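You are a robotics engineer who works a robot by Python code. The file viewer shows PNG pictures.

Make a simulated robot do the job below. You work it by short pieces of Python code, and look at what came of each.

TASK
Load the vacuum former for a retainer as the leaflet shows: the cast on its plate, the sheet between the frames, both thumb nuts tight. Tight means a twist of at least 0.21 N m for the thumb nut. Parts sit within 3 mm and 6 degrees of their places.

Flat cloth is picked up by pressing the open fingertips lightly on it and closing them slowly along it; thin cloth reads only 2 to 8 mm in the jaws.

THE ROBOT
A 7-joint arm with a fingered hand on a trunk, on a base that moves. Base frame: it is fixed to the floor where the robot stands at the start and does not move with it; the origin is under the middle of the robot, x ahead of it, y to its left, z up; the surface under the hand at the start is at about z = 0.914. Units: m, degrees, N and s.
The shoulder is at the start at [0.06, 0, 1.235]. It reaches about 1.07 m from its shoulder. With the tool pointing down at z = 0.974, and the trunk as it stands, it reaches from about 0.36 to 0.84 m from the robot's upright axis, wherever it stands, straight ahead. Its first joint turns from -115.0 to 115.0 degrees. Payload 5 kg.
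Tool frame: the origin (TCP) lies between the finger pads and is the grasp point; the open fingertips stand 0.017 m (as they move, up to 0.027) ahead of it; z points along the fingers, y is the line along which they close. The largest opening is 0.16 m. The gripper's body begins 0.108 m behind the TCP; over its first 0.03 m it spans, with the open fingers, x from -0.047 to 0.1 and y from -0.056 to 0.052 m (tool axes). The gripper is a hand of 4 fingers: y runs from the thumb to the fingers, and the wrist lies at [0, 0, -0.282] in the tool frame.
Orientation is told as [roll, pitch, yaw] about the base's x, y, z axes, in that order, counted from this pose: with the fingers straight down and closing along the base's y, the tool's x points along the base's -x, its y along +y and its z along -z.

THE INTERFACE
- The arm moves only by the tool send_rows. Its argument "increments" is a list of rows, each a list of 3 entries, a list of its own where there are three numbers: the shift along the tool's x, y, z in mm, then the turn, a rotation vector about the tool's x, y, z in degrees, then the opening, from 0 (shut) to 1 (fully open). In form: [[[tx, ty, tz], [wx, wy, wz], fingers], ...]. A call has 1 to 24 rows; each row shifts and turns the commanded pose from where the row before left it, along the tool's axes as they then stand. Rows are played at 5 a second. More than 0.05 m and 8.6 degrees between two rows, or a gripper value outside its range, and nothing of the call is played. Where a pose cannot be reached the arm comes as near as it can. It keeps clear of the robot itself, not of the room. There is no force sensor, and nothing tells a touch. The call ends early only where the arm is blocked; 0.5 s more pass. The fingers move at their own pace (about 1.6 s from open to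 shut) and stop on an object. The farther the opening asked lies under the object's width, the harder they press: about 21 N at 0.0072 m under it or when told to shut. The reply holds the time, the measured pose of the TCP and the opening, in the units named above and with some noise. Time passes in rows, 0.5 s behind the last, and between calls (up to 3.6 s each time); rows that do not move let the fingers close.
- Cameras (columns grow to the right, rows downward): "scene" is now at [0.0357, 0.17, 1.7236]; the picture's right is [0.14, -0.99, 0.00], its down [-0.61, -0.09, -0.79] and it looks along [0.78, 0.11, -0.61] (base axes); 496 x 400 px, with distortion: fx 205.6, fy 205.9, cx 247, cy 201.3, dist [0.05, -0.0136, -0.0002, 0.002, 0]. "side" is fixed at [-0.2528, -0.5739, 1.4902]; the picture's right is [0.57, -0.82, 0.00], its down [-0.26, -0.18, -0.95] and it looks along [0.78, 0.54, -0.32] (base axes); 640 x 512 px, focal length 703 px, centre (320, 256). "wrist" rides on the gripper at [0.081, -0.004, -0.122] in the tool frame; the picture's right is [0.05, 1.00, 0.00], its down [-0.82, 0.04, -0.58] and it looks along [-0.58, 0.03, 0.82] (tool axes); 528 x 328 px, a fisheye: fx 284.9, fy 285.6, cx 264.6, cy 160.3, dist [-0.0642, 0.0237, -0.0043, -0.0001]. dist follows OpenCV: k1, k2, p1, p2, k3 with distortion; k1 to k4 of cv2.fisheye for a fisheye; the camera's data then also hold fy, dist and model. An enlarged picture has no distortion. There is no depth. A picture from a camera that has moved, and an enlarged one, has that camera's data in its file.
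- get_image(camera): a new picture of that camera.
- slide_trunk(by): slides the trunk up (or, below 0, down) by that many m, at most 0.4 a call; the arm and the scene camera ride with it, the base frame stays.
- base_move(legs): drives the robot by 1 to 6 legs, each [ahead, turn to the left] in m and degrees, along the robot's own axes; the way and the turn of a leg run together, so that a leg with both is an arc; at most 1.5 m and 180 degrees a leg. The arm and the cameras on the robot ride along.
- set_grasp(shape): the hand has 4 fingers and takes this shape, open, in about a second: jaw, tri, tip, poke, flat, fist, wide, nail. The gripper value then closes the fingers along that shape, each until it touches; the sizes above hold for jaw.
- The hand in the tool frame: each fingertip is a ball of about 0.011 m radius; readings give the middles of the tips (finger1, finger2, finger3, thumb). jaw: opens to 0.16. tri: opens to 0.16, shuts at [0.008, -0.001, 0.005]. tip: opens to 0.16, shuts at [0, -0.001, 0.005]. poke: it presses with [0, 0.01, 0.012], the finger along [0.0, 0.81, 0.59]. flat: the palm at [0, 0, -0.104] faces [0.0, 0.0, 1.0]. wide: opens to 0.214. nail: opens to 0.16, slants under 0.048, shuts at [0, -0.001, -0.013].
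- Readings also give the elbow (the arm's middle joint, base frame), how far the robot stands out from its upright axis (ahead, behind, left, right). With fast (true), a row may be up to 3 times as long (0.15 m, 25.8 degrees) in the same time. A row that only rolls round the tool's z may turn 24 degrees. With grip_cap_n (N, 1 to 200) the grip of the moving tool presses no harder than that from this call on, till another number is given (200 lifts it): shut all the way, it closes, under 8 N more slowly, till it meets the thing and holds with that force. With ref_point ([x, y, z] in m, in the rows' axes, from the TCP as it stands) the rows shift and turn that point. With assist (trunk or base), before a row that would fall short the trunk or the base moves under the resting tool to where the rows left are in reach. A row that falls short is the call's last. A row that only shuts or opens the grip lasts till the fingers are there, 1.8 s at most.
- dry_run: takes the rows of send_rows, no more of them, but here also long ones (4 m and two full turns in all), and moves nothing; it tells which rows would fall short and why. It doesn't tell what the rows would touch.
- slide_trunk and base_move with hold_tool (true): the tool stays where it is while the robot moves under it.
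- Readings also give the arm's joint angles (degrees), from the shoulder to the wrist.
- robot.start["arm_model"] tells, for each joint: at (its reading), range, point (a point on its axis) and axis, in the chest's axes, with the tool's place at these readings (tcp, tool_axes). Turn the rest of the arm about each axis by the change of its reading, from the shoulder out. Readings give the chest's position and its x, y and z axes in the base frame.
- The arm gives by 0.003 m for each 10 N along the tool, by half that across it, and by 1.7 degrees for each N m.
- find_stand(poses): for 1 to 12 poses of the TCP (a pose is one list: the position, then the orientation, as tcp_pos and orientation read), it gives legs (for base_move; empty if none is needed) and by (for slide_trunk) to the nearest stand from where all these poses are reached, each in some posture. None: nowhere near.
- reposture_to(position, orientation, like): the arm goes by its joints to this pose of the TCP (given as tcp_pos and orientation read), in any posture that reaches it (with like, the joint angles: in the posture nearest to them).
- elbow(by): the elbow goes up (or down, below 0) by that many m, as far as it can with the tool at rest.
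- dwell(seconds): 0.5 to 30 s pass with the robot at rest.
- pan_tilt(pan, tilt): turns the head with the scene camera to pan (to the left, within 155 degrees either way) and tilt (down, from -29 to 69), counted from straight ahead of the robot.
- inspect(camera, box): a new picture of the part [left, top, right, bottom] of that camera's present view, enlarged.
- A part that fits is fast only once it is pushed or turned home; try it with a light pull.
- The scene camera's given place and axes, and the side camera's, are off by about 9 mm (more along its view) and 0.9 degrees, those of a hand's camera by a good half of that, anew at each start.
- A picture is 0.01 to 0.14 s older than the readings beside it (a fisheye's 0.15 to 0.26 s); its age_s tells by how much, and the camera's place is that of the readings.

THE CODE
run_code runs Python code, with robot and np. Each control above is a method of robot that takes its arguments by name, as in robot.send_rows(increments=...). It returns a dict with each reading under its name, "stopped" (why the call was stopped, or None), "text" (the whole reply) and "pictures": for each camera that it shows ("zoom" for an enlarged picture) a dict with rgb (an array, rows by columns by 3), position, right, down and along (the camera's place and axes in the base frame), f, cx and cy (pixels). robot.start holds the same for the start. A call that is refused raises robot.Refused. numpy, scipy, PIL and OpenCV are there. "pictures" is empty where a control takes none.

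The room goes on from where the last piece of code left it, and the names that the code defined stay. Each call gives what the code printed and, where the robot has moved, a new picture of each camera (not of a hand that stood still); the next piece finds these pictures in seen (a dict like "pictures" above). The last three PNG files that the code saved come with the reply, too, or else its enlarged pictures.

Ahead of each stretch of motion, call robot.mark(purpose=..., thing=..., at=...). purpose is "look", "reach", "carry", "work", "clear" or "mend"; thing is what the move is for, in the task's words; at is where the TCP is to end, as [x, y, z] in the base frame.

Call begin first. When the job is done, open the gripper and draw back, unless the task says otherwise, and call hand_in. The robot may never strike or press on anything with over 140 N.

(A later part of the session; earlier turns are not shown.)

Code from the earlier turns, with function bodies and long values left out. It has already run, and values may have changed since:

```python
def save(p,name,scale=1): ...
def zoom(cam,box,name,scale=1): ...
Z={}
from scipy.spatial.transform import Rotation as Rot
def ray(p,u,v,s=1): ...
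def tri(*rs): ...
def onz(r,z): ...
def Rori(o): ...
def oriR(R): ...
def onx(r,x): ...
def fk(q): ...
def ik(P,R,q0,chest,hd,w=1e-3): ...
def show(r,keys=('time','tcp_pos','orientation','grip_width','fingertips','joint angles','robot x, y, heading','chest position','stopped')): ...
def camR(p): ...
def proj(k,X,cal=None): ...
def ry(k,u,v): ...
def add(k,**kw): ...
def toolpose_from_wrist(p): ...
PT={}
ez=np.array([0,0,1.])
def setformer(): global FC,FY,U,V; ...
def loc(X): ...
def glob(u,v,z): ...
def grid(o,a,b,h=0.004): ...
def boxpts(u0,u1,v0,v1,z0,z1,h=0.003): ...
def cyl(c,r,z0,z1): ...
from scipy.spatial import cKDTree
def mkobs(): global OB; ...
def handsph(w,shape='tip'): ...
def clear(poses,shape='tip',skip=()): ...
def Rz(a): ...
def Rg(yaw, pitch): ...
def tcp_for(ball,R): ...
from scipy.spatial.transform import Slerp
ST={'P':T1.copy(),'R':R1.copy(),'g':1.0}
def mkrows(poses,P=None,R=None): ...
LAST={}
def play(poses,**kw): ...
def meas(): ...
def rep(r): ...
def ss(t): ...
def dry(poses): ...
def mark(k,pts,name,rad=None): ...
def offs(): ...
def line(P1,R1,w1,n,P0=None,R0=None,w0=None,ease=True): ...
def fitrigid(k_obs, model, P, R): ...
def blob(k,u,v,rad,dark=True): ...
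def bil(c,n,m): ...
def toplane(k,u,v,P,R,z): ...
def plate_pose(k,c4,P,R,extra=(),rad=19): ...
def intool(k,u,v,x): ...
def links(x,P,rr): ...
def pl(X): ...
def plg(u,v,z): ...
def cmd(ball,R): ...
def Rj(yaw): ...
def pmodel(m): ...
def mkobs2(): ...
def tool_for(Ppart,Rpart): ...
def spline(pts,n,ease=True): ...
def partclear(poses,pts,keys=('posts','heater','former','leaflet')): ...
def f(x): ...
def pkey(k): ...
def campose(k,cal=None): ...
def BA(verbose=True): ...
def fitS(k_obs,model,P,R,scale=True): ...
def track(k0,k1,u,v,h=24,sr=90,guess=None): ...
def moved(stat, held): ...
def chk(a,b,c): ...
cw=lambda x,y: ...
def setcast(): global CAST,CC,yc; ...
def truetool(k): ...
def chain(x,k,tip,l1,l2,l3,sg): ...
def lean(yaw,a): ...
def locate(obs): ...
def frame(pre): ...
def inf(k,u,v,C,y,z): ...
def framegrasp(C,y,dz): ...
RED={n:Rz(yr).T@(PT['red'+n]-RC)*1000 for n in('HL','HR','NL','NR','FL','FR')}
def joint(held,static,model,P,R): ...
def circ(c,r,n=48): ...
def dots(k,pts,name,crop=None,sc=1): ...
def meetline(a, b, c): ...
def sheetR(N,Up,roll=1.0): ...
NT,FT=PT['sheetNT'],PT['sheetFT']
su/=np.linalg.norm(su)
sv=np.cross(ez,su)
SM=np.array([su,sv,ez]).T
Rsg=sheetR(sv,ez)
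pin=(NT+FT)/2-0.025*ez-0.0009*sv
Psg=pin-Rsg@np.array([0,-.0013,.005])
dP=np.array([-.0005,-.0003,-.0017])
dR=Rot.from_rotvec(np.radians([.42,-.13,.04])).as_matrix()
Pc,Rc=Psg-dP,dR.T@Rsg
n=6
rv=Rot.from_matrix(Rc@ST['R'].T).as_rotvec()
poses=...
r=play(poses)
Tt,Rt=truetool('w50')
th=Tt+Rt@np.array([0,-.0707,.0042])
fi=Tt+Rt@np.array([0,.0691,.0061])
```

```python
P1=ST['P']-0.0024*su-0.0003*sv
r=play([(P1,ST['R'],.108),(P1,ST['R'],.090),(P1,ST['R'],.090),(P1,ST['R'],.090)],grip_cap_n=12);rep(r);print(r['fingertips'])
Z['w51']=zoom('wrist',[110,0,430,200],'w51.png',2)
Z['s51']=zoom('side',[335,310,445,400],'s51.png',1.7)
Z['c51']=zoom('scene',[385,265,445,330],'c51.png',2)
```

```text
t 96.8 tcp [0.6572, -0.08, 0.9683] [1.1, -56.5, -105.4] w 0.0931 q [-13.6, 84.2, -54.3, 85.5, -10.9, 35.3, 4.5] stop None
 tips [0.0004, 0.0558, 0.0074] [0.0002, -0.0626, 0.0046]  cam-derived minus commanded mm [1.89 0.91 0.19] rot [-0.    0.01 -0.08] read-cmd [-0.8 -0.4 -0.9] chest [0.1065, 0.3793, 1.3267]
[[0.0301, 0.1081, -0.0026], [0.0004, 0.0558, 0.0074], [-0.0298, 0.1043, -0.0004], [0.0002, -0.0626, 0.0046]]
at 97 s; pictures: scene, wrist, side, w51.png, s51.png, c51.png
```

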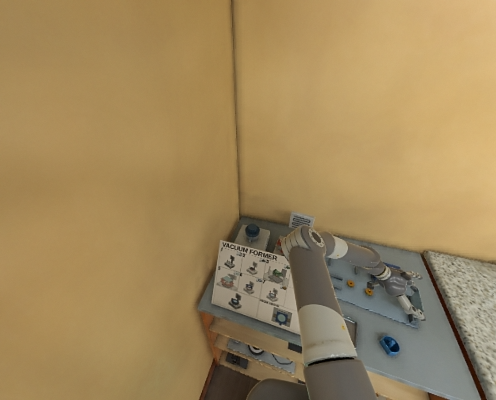

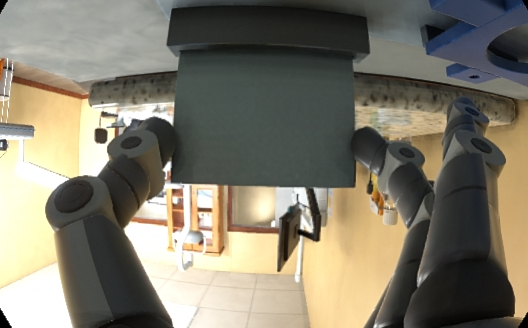

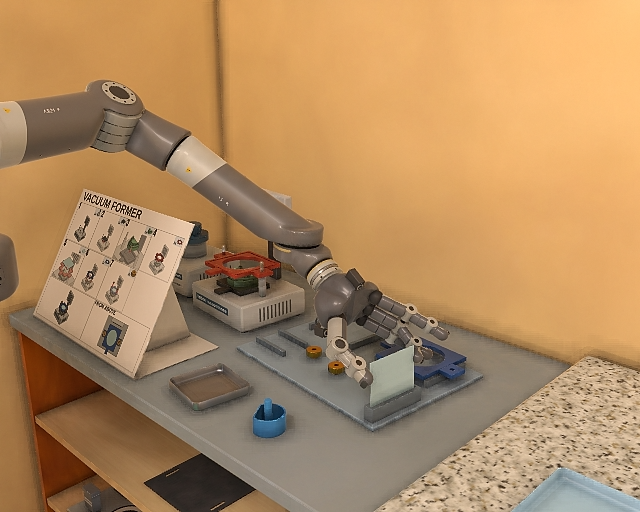

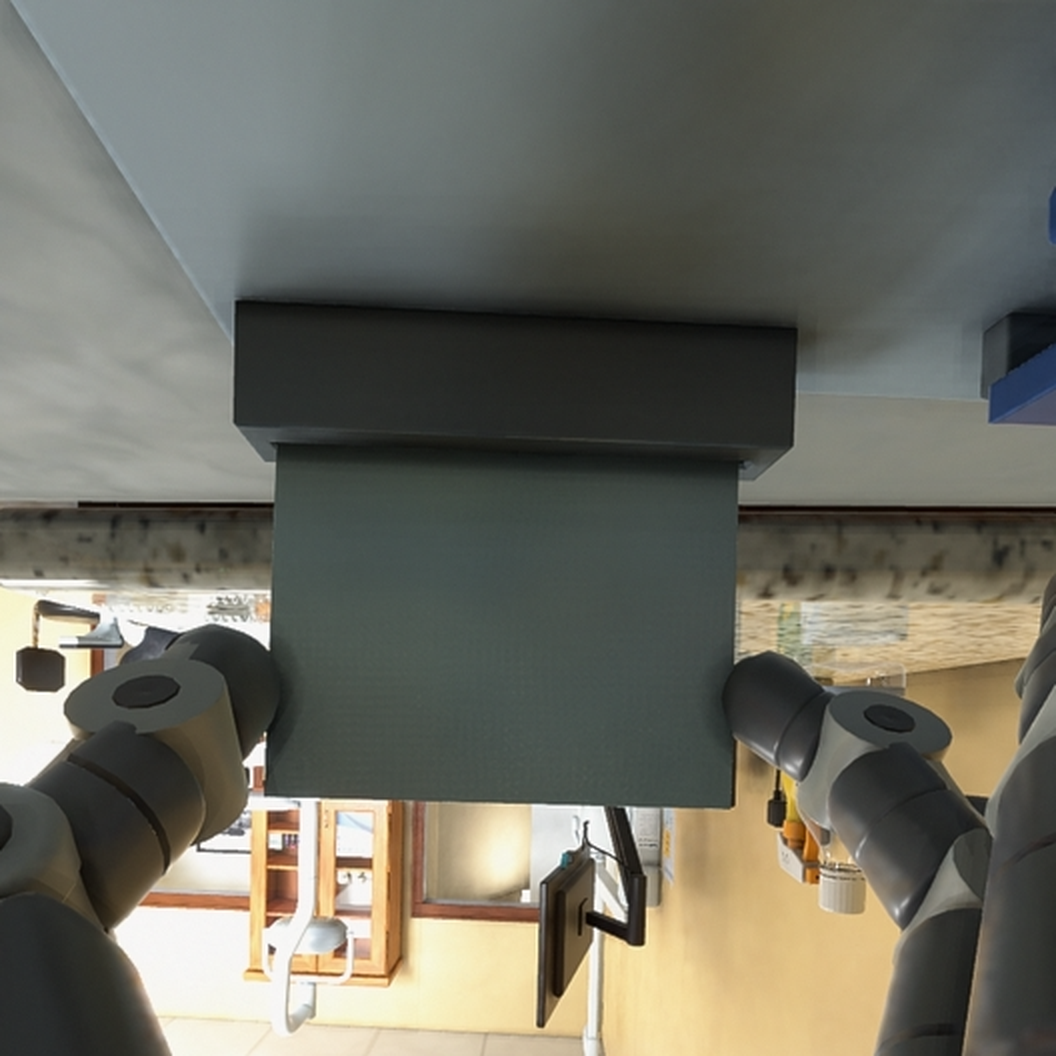

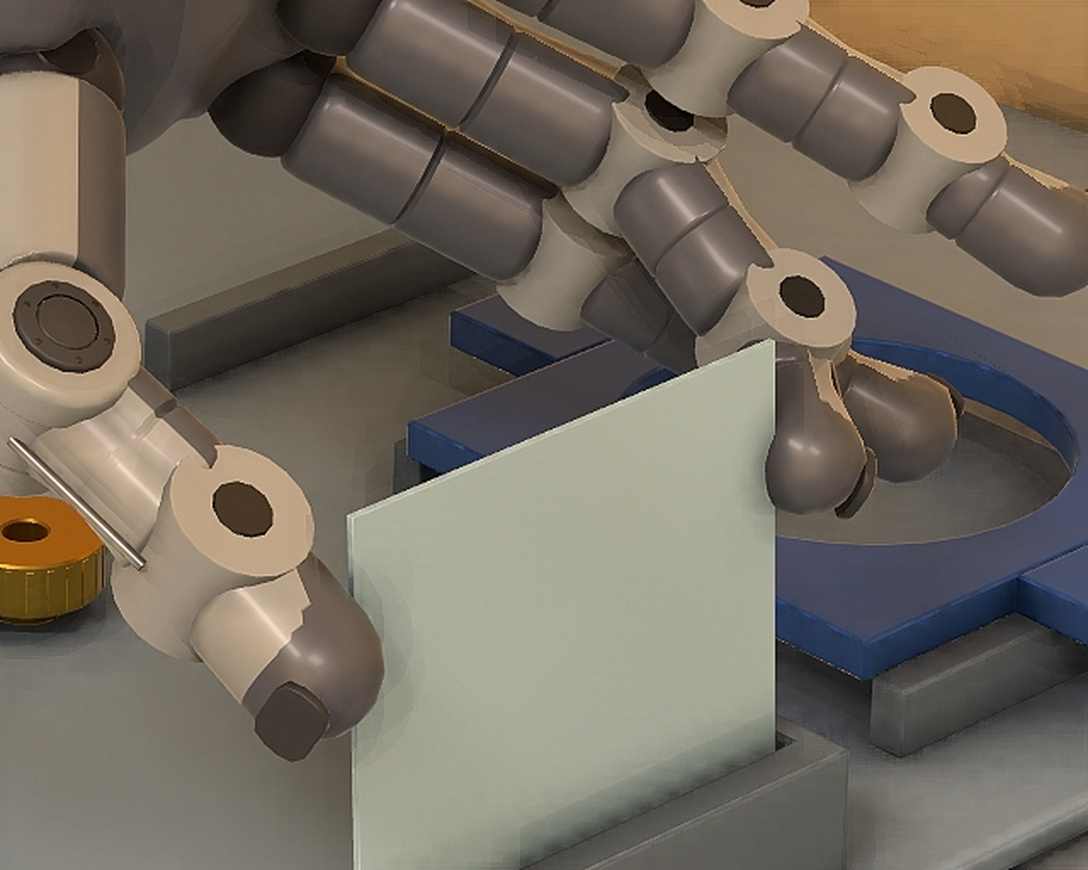

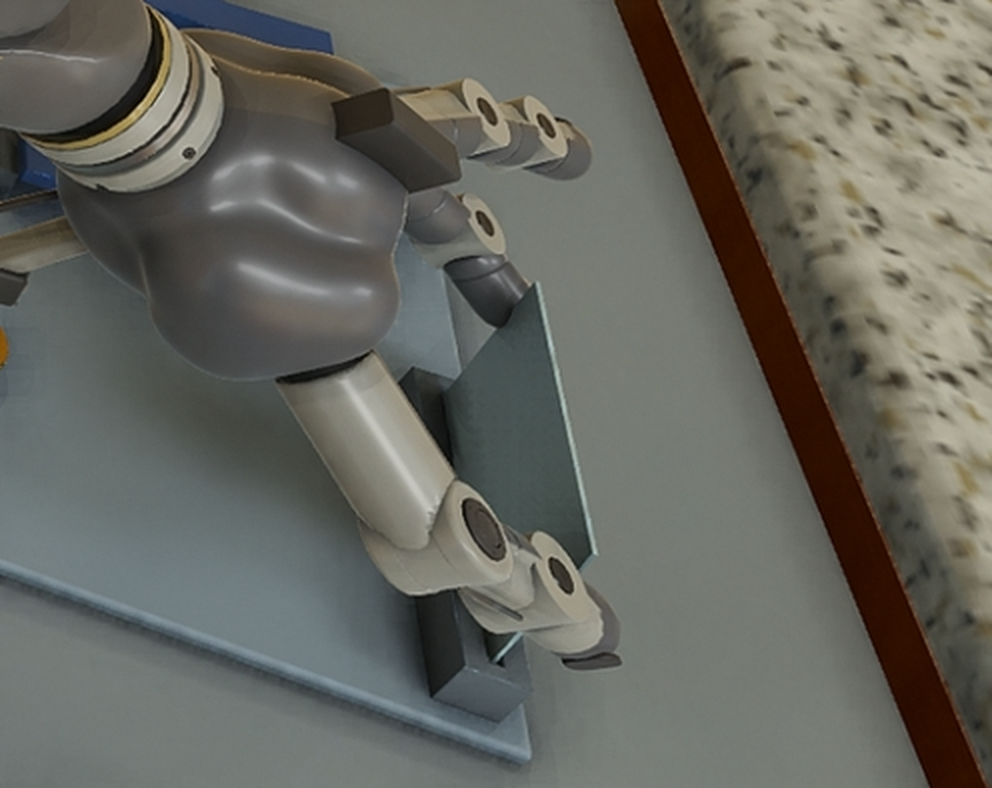

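```python
SH={'NL':(-50,50,0),'NR':(-50,-50,0),'FL':(50,50,0),'FR':(50,-50,0),'eL':(26,50,0),'eR':(26,-50,0)}
Up=(ez+.038*sv);Up/=np.linalg.norm(Up);Nn=np.cross(Up,su)
Rs0=np.array([-Up,-su,Nn]).T;Ps0=(NT+FT)/2-.05*Up
print(np.linalg.det(Rs0))
Ps,Rs,sc_,res=fitS([('w51','NL',264,796),('w51','NR',731,807),('w51','eL',276,446),('w51','eR',738,461)],SH,Ps0,Rs0,scale=False)
print(res.round(1),Rot.from_matrix(Rs@Rs0.T).as_rotvec(degrees=True))
Tt,Rt=truetool('w51')
print('fit',Rt.T@(Ps-Tt)*1000,'nominal',Rt.T@(Ps0-Tt)*1000)
INH=(Rt.T@(Ps-Tt),Rt.T@Rs0)
print(INH)
sheetpts=np.array([[a,b,0] for a in np.linspace(-.05,.05,21) for b in np.linspace(-.05,.05,21)])
def sheetpose(tilt,far_u,far_z,v=0,yaw=0):
    R=Rz(FY+yaw)@Rot.from_euler('y',tilt,degrees=True).as_matrix()
    return glob(far_u,v,far_z)-R@np.array([.05,0,0]),R
Ph,Rh=tool_for(*sheetpose(9,40,120))
print(Ph,loc(Ph),oriR(Rh))
q0=np.array(r['joint angles']);print(ik(Ph,Rh,q0,np.array(r['chest position']),-.5))
print(Rot.from_matrix(Rh@ST['R'].T).as_rotvec(degrees=True),np.degrees(Rot.from_matrix(Rh@ST['R'].T).magnitude()))
```

```text
0.9999999999999997
[ 0.4  0.7 -0.   1.3  1.1 -1.  -1.5 -1.   0. ] [-1.0312  0.1989  1.7142]
fit [20.4453 -2.0228 20.6393] nominal [21.0343 -1.1547 21.9265]
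(array([ 0.0204, -0.002 ,  0.0206]), array([[ 0.8118, -0.0008,  0.584 ],
       [-0.0097, -0.9999,  0.0121],
       [ 0.5839, -0.0155, -0.8117]]))
[0.8093 0.4071 1.0814] [-36.9423  -1.6857 137.0849] [  0.8663  26.7295 164.8303]
(array([ -9.9155,  35.1374,  -2.7735, 107.3329, -40.3698,  18.3447, 140.9482]), np.float64(0.0002679446656103149))
[ 45.1128 -78.791  -72.2266] 116.01671069532668
at 97 s; pictures: none, as the robot has not moved
```

```python
Ph,Rh=tool_for(*sheetpose(9,42,104))
P0=ST['P'].copy();R0=ST['R'].copy()
lift=[(P0+Up*h,R0,.09) for h in (.003,.010,.021,.036)]
A=lift[-1][0]
pts,t=spline([A,A+np.array([.008,.022,.04]),[0.725,0.13,1.105],[0.785,0.33,1.10],Ph],20,ease=1)
sl=Slerp([0,1],Rot.from_matrix([R0,Rh]))
tt=np.arange(1,21)/20;tr=0.55*tt+0.45*ss(tt)
poses=lift+[(p,sl(a).as_matrix(),.09) for p,a in zip(pts,tr)]
print(clear(poses,'tip',skip=('sheet',)));print(partclear(poses,sheetpts))
for P,R,w in poses:
    X=P+(INH[0]+sheetpts@INH[1].T)@R.T
    print(P.round(3),'wrist',(P-.282*R[:,2]).round(3),'low',X[:,2].min().round(3))
dry(poses)
```

```text
{'leaflet': (np.float64(54.9), 23, (-26, 31, -145)), 'heater': (np.float64(89.9), 16, (86, -4, -128)), 'posts': (np.float64(40.4), 23, (0, 55, 6)), 'former': (np.float64(105.2), 23, (0, -57, 4))}
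{'posts': (np.float64(28.5), 17), 'heater': (np.float64(30.3), 22), 'former': (np.float64(99.2), 16), 'leaflet': (np.float64(89.7), 16)}
[ 0.658 -0.079  0.972] wrist [0.716 0.148 1.128] low 0.894
[ 0.658 -0.079  0.979] wrist [0.716 0.149 1.135] low 0.901
[ 0.658 -0.079  0.99 ] wrist [0.716 0.149 1.146] low 0.912
[ 0.658 -0.078  1.005] wrist [0.716 0.15  1.161] low 0.927
[ 0.66  -0.073  1.017] wrist [0.72  0.148 1.181] low 0.937
[ 0.663 -0.066  1.033] wrist [0.724 0.148 1.207] low 0.951
[ 0.667 -0.054  1.047] wrist [0.729 0.151 1.231] low 0.963
[ 0.673 -0.037  1.059] wrist [0.735 0.157 1.254] low 0.973
[ 0.68  -0.014  1.071] wrist [0.74  0.168 1.278] low 0.985
[0.689 0.014 1.083] wrist [0.745 0.183 1.302] low 0.996
[0.699 0.047 1.093] wrist [0.749 0.202 1.323] low 1.008
[0.71  0.082 1.101] wrist [0.752 0.223 1.342] low 1.017
[0.721 0.118 1.105] wrist [0.753 0.244 1.355] low 1.024
[0.732 0.152 1.105] wrist [0.751 0.264 1.363] low 1.028
[0.742 0.187 1.105] wrist [0.747 0.285 1.369] low 1.033
[0.752 0.221 1.104] wrist [0.742 0.307 1.372] low 1.038
[0.762 0.255 1.103] wrist [0.736 0.33  1.374] low 1.044
[0.772 0.287 1.102] wrist [0.729 0.352 1.373] low 1.049
[0.78  0.316 1.101] wrist [0.722 0.373 1.371] low 1.055
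[0.789 0.341 1.098] wrist [0.715 0.392 1.366] low 1.059
[0.796 0.363 1.09 ] wrist [0.708 0.409 1.355] low 1.058
[0.802 0.382 1.08 ] wrist [0.702 0.423 1.341] low 1.054
[0.808 0.396 1.072] wrist [0.696 0.435 1.328] low 1.05
[0.811 0.407 1.065] wrist [0.69  0.444 1.317] low 1.048
max step 37.653829300616955 7.093008958826994 24
every row is in reach
fingertips at the last pose, as now bent (base frame): [[0.807, 0.295, 1.083], [0.799, 0.351, 1.061], [0.758, 0.313, 1.054], [0.83, 0.465, 1.062]]
at 97 s; pictures: scene, wrist, side
```

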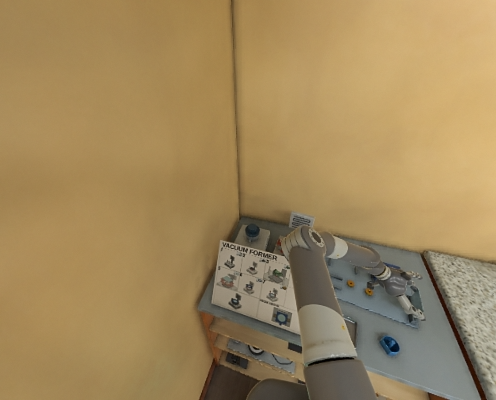

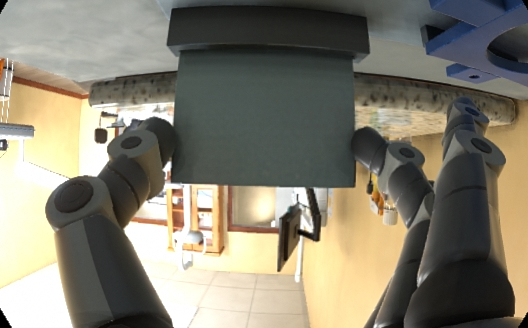

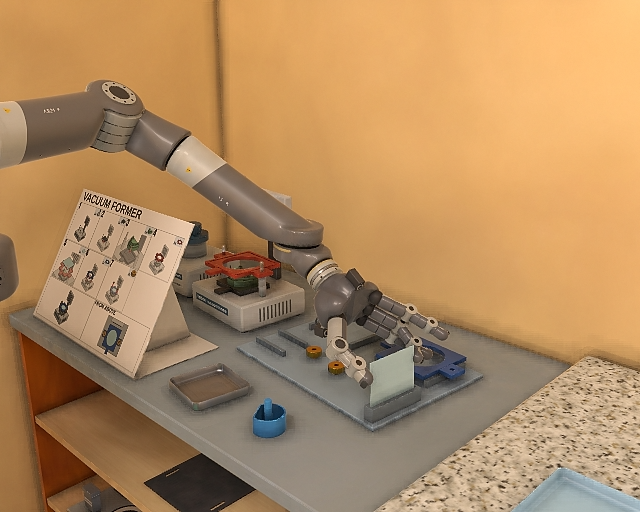

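```python
Ph,Rh=tool_for(*sheetpose(9,42,124))
pts,t=spline([A,A+np.array([.008,.022,.04]),[0.725,0.13,1.108],[0.785,0.33,1.108],Ph],20,ease=1)
sl=Slerp([0,1],Rot.from_matrix([R0,Rh]))
poses=lift+[(p,sl(a).as_matrix(),.09) for p,a in zip(pts,tr)]
robot.mark(purpose='carry',thing='sheet',at=tool_for(*sheetpose(9,50,56.2))[0].round(4).tolist())
r=play(poses);rep(r);print(r['fingertips'],r['elbow'])
robot.dwell(seconds=0.5)
Z['w52']=zoom('wrist',[110,0,430,200],'w52.png',2)
Z['s52']=zoom('side',[190,195,300,285],'s52.png',1.7)
Z['c52']=zoom('scene',[265,205,340,265],'c52.png',2)
```

```text
t 102.1 tcp [0.8121, 0.4063, 1.086] [0.8, 27.1, 164.5] w 0.0903 q [-46.2, 46.7, -50.1, 107.4, 53.7, 27.2, 58.8] stop None
 tips [0.0001, 0.0542, 0.006] [-0.0004, -0.0584, 0.0041]  cam-derived minus commanded mm [1.81 1.3  1.64] rot [ 0.03 -0.35 -0.09] read-cmd [ 0.8 -0.2  0.6] chest [0.1078, 0.378, 1.3248]
[[0.0303, 0.1254, -0.0149], [0.0001, 0.0542, 0.006], [-0.03, 0.1218, -0.0115], [-0.0004, -0.0584, 0.0041]] [0.3984, 0.5674, 1.5741]
at 103 s; pictures: scene, wrist, side, w52.png, s52.png, c52.png
```

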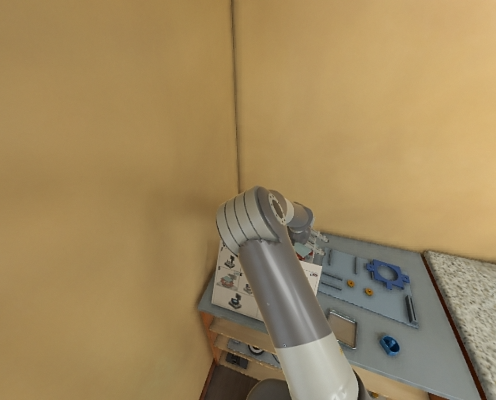

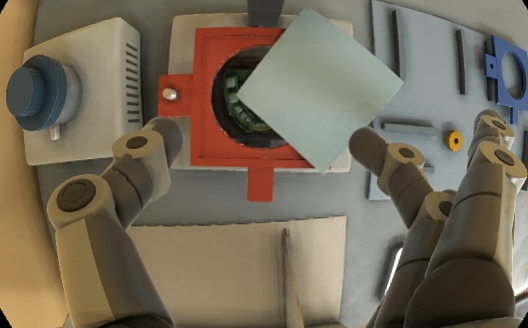

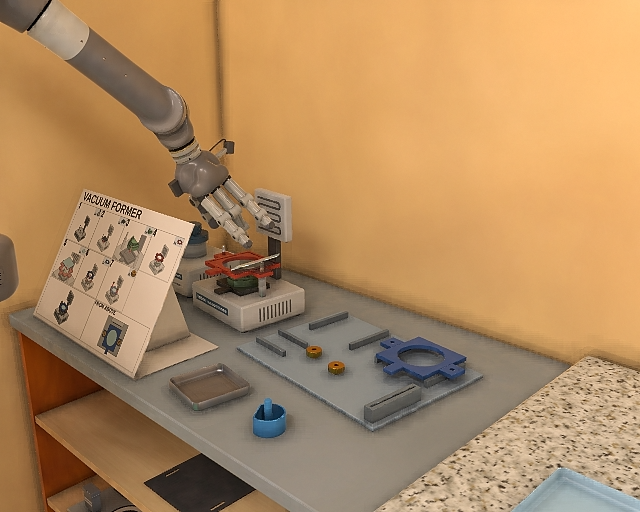

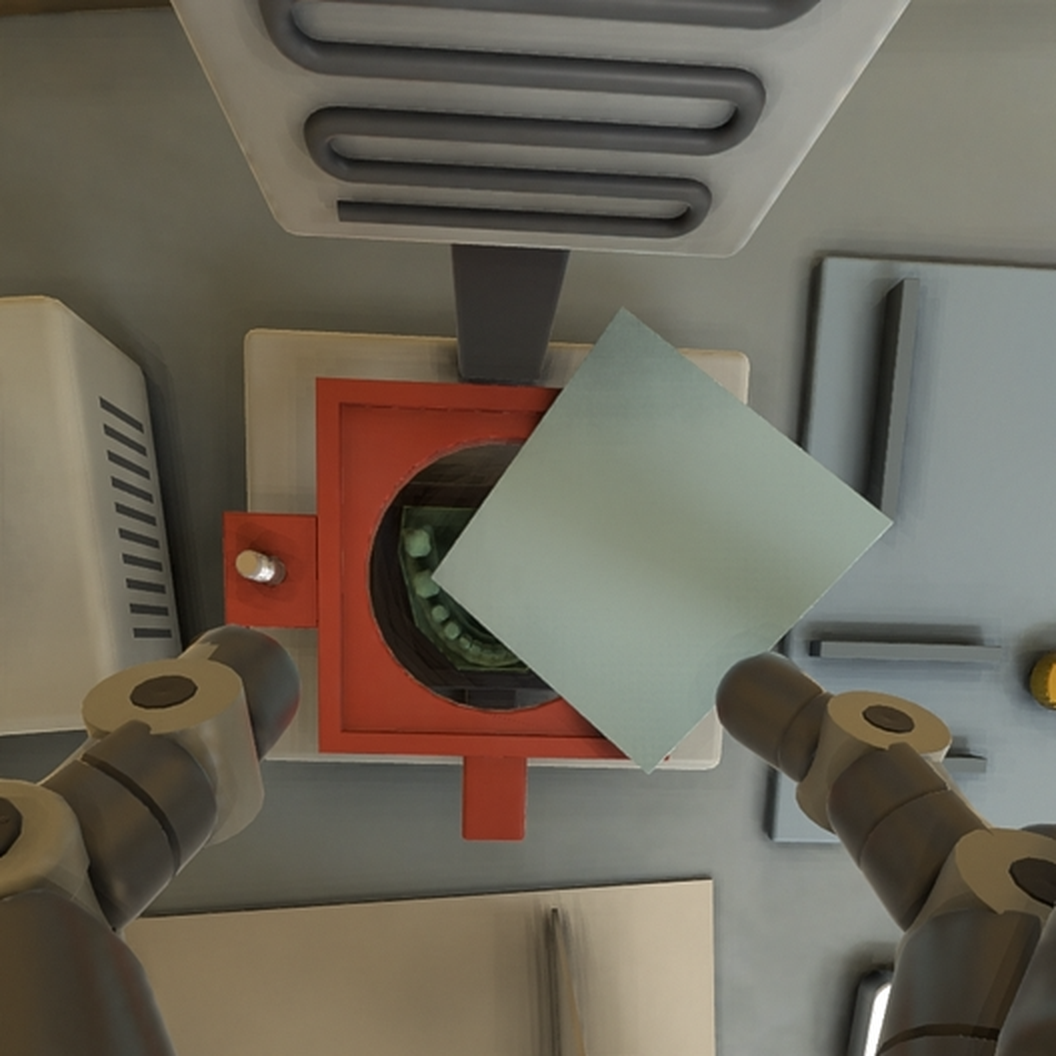

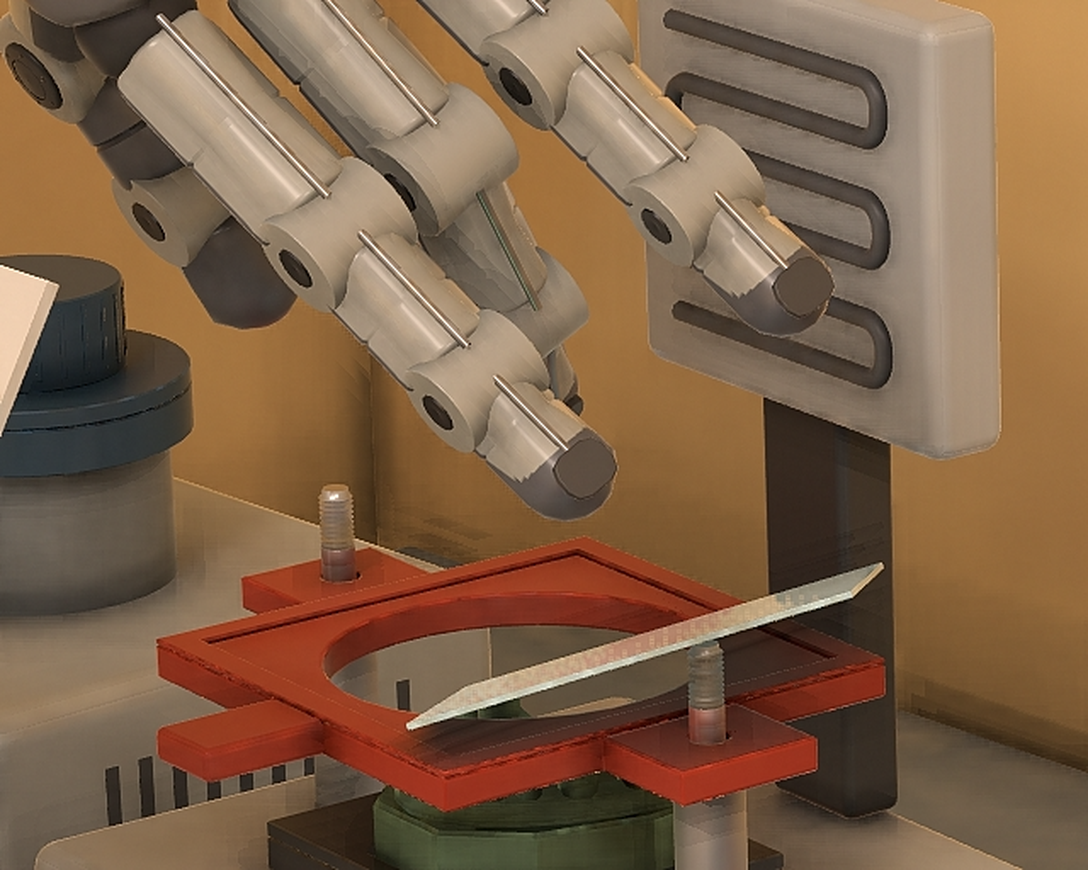

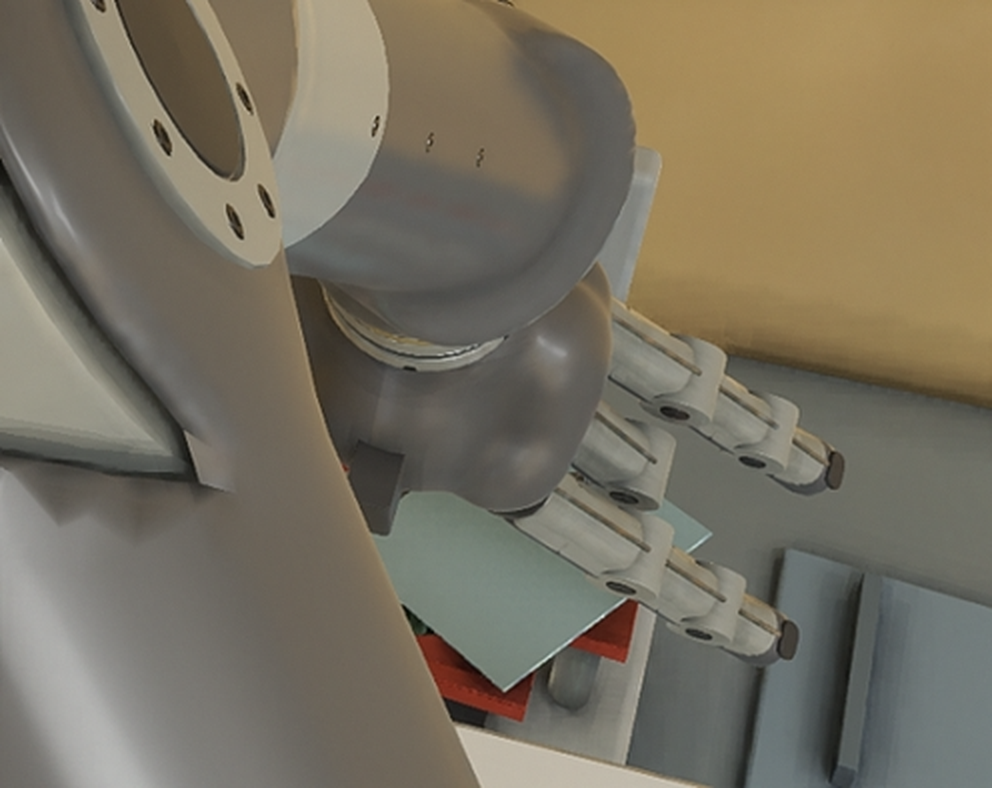

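```python
robot.dwell(seconds=1.0)
Z['w53']=zoom('wrist',[110,0,430,200],'w53.png',2)
Z['s53']=zoom('side',[215,240,295,295],'s53.png',1.7)
Z['c53']=zoom('scene',[288,238,324,266],'c53.png',2)
```

```text
at 104 s; pictures: scene, wrist, side, w53.png, s53.png, c53.png
```

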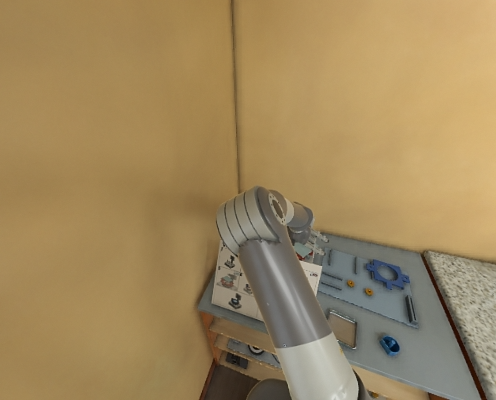

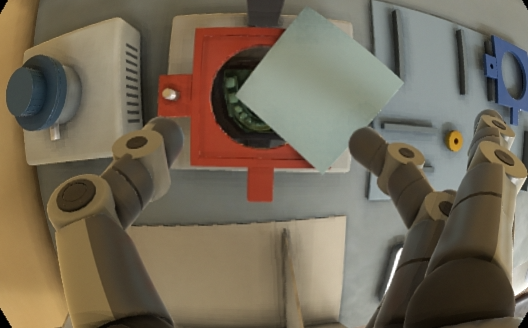

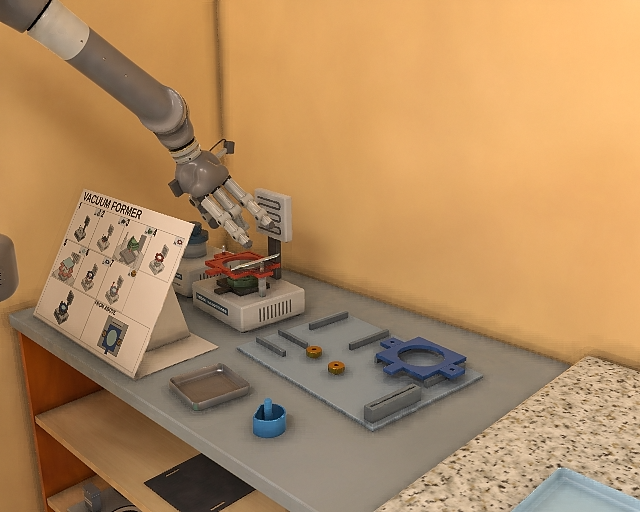

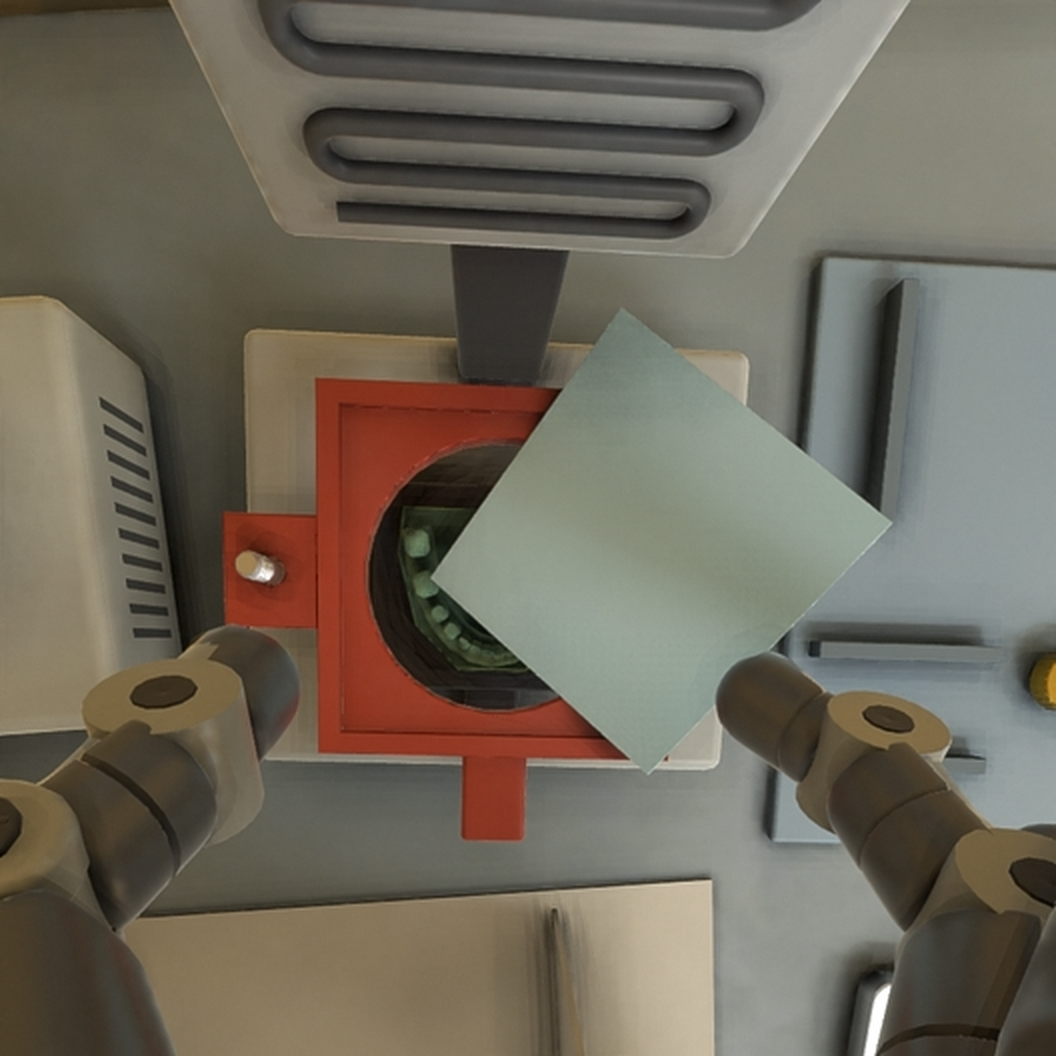

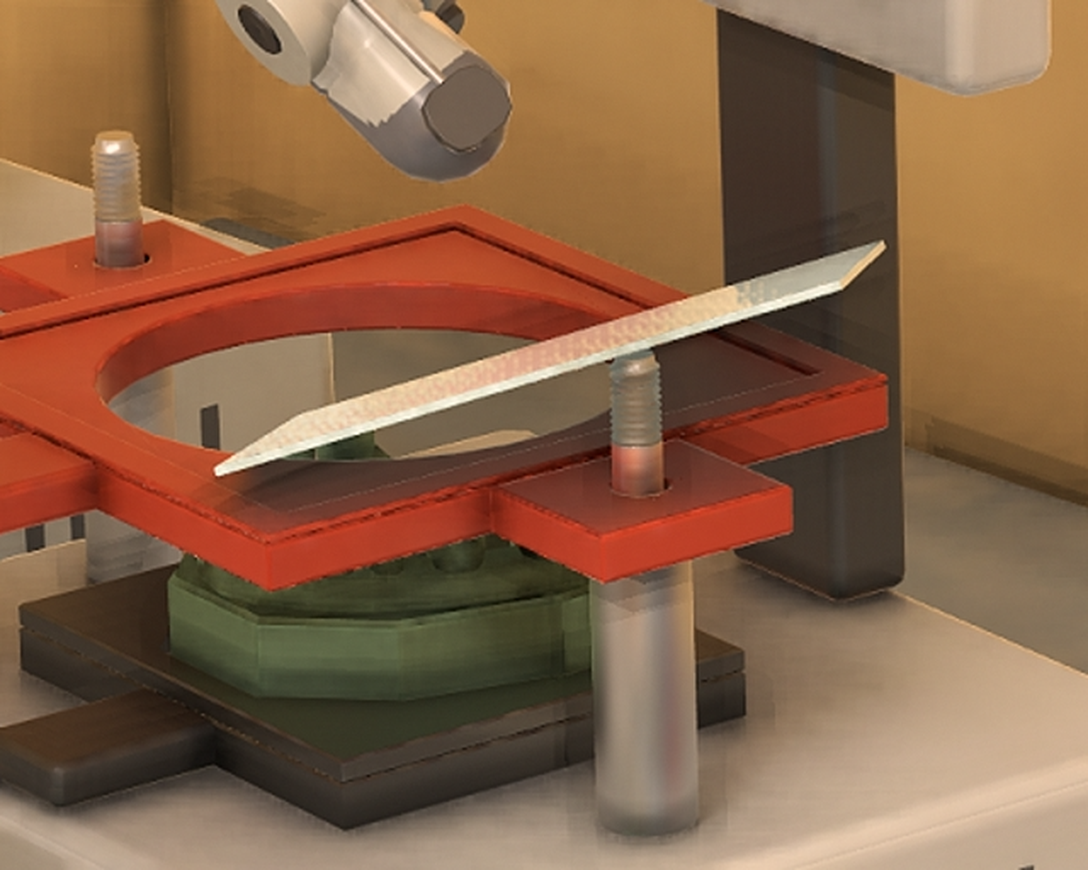

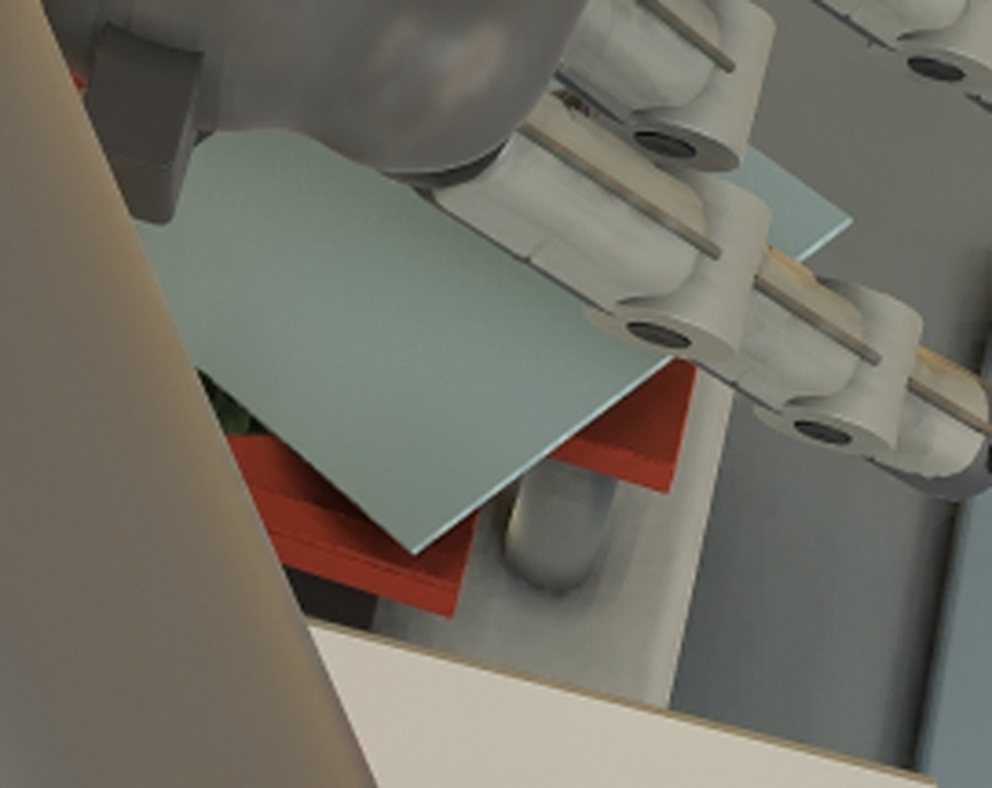

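```python
print(RED)
SQ={'A':(50,50,0),'B':(50,-50,0),'C':(-50,-50,0),'D':(-50,50,0)}
redP=lambda u,v,z: glob(u+.4,v-.3,z)
st_w=[('w53','postL',247,564),('w53',redP(58.75,58.75,56.5),316,379),('w53',redP(-58.75,58.75,56.5),318,752),('w53',redP(-58.75,-58.75,56.5),668,761)]
st_s=[('s53','postL',114,134),('s53',redP(58.75,58.75,56.5),466,205),('s53',redP(58.75,-58.75,56.5),887,374),('s53',redP(-58.75,-58.75,56.5),268,541)]
st_c=[('c53',redP(-58.75,-58.75,56.5),461,593)]
held=[('w53','A',622,308),('w53','B',892,523),('w53','C',648,774),('w53','D',431,577),('s53','C',216,472),('s53','D',305,414),('s53','B',843,288),('s53','A',884,244),('c53','C',414,552),('c53','B',851,220)]
Pf,Rf=joint(held,st_w+st_s+st_c,SQ,glob(0,-45,70),Rz(FY-45))
for n in 'ABCD': print(n,loc(Pf+Rf@np.array(SQ[n])/1000).round(1))
Lf=Rz(FY).T@Rf;print('normal',Lf[:,2],np.degrees(np.arccos(Lf[2,2])))
print('post tip in sheet frame',Rf.T@(PT['postR']-Pf)*1000)
for th in np.arange(0,360,10):
    X=glob(44*np.cos(np.radians(th)),44*np.sin(np.radians(th)),55.5);x=Rf.T@(X-Pf)*1000
    if max(abs(x[0]),abs(x[1]))<56: print(th,x.round(1))
```

```text
{'HL': array([-0.    , 73.9599, -0.0019]), 'HR': array([ -0.    , -73.9599,   0.0019]), 'NL': array([-58.8018,  58.6756,   1.1083]), 'NR': array([-58.5728, -59.2057,   1.0031]), 'FL': array([58.7749, 58.5562,  1.0782]), 'FR': array([ 58.5839, -58.9683,   1.0231])}
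res [('w53', 'A', [0.1, -1.0]), ('w53', 'B', [0.2, 0.0]), ('w53', 'C', [-0.5, 0.5]), ('w53', 'D', [-1.4, 0.1]), ('s53', 'C', [0.0, -0.3]), ('s53', 'D', [-4.3, 1.2]), ('s53', 'B', [0.5, -0.1]), ('s53', 'A', [2.5, -0.4]), ('c53', 'C', [-0.4, 0.7]), ('c53', 'B', [1.1, 0.5]), ('w53', 'postL', [1.2, 0.7]), ('w53', '', [0.4, -0.6]), ('w53', '', [0.6, 0.4]), ('w53', '', [-0.9, -0.3]), ('s53', 'postL', [0.5, 2.6]), ('s53', '', [1.3, 1.2]), ('s53', '', [-1.0, 2.5]), ('s53', '', [0.3, -2.0]), ('c53', '', [-0.5, -1.9])]
part [  8.63 -41.91  67.11] [-14.7  -15.82 -36.41] cam corr [-0.2 -0.1 -0.1  0.7  0.5  2.2  0.8 -0.4  0.1  2.6  0.7  0.1]
A [ 78.8 -33.6  68.5]
B [  15.9 -107.3   92.9]
C [-61.6 -50.2  65.7]
D [ 1.4 23.5 41.3]
normal [-0.0616  0.3607  0.9306] 21.466670679692452
post tip in sheet frame [ 14.3447 -31.4898  -1.6002]
210 [-50.7 -11.9  -0.7]
220 [-43.7 -13.8  -3.3]
230 [-36.4 -14.4  -5.6]
240 [-29.  -13.7  -7.5]
250 [-21.8 -11.7  -9.1]
260 [-14.9  -8.5 -10.3]
270 [ -8.6  -4.1 -11. ]
280 [ -3.1   1.2 -11.3]
290 [  1.5   7.3 -11. ]
300 [  5.   14.1 -10.3]
310 [ 7.4 21.3 -9.1]
320 [ 8.5 28.7 -7.4]
330 [ 8.3 36.1 -5.4]
340 [ 6.8 43.2 -3.1]
350 [ 4.1 50.  -0.6]
at 104 s; pictures: none, as the robot has not moved
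```

```python
Tt,Rt=truetool('w53');dP=Tt-ST['P'];dR=Rt@ST['R'].T;print('dP',dP*1000,Rot.from_matrix(dR).as_rotvec(degrees=True))
FB=np.array([0,.0545,.006])
print('ball now',loc(Tt+Rt@FB))
OB['sheet']=cKDTree(Pf+sheetpts@Rf.T) if 'cKDTree' in globals() else __import__('scipy.spatial',fromlist=['cKDTree']).cKDTree(Pf+sheetpts@Rf.T)
Rp=Rg(FY,25)
def ballpose(b,R=Rp,w=.09): return (glob(*b)-R@FB,R,w)
b0=loc(Tt+Rt@FB)
pts,t=spline([b0,[-16,-100,124],[-6,-117,103],[-3,-114,88]],8,ease=1)
sl=Slerp([0,1],Rot.from_matrix([Rt,Rp]))
app=[ballpose(b,sl(a).as_matrix()) for b,a in zip(pts,t)]
print(clear(app,'tip'))
pts2,_=spline([[-3,-114,88],[12,-98,84],[26,-81,78]],12,ease=False)
push=[ballpose(b) for b in pts2]
print(clear(push,'tip',skip=('sheet',)))
cmd=lambda L:[(P-dP,dR.T@R,w) for P,R,w in L]
dry(cmd(app+push))
```

```text
dP [2.6173 0.4373 1.465 ] [-0.0057 -0.4718  0.0133]
ball now [-30.2013 -55.1574 137.834 ]
{'leaflet': (np.float64(66.9), 0, (-26, 31, -125)), 'heater': (np.float64(53.8), 7, (86, -4, -128)), 'posts': (np.float64(27.3), 7, (0, 55, 6)), 'former': (np.float64(77.9), 7, (0, 55, 6)), 'sheet': (np.float64(6.2), 7, (0, 55, 6))}
{'leaflet': (np.float64(77.0), 0, (-26, 31, -145)), 'heater': (np.float64(25.8), 11, (86, -4, -128)), 'posts': (np.float64(10.5), 9, (0, 55, 6)), 'former': (np.float64(67.0), 11, (0, 55, 6))}
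max step 15.507468942416102 0.37861951877841693 20
every row is in reach
fingertips at the last pose, as now bent (base frame): [[0.846, 0.24, 1.053], [0.847, 0.312, 1.021], [0.796, 0.257, 1.025], [0.876, 0.422, 1.023]]
at 104 s; pictures: scene, wrist, side
```

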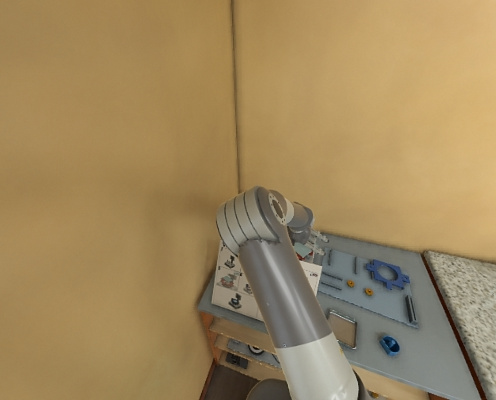

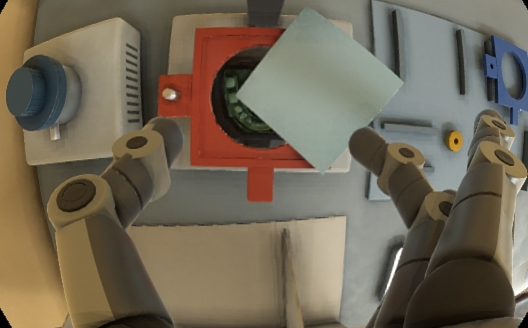

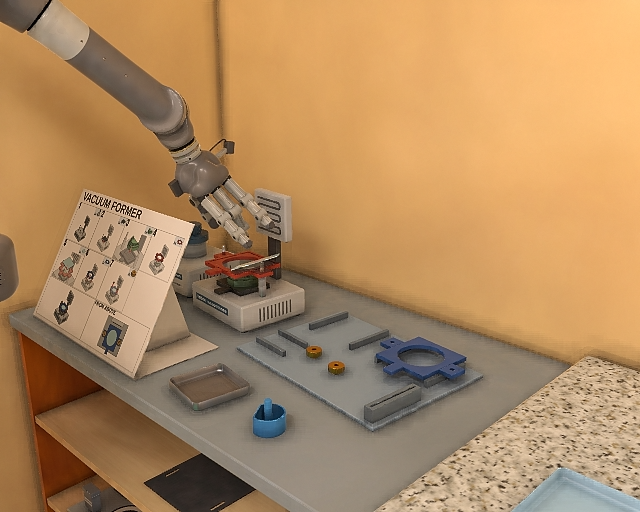

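```python
robot.mark(purpose='mend',thing='sheet',at=push[-1][0].round(4).tolist())
r=play(cmd(app+push[:7]),grip_cap_n=200);rep(r)
robot.dwell(seconds=0.5)
Z['w54']=zoom('wrist',[110,0,430,200],'w54.png',2)
Z['s54']=zoom('side',[215,240,295,295],'s54.png',1.7)
Z['c54']=zoom('scene',[280,225,330,265],'c54.png',2)
```

```text
t 107.0 tcp [0.8435, 0.3564, 1.032] [0.2, 24.5, 164.9] w 0.0904 q [-33.1, 51.9, -43.0, 99.7, 55.6, 29.2, 51.6] stop None
 tips [0.0001, 0.0561, 0.0068] [-0.0004, -0.0584, 0.0041]  cam-derived minus commanded mm [2.11 1.17 2.38] rot [0.1  0.   0.03] read-cmd [-0.3  0.1  0.6] chest [0.1082, 0.3776, 1.3168]
at 107 s; pictures: scene, wrist, side, w54.png, s54.png, c54.png
```

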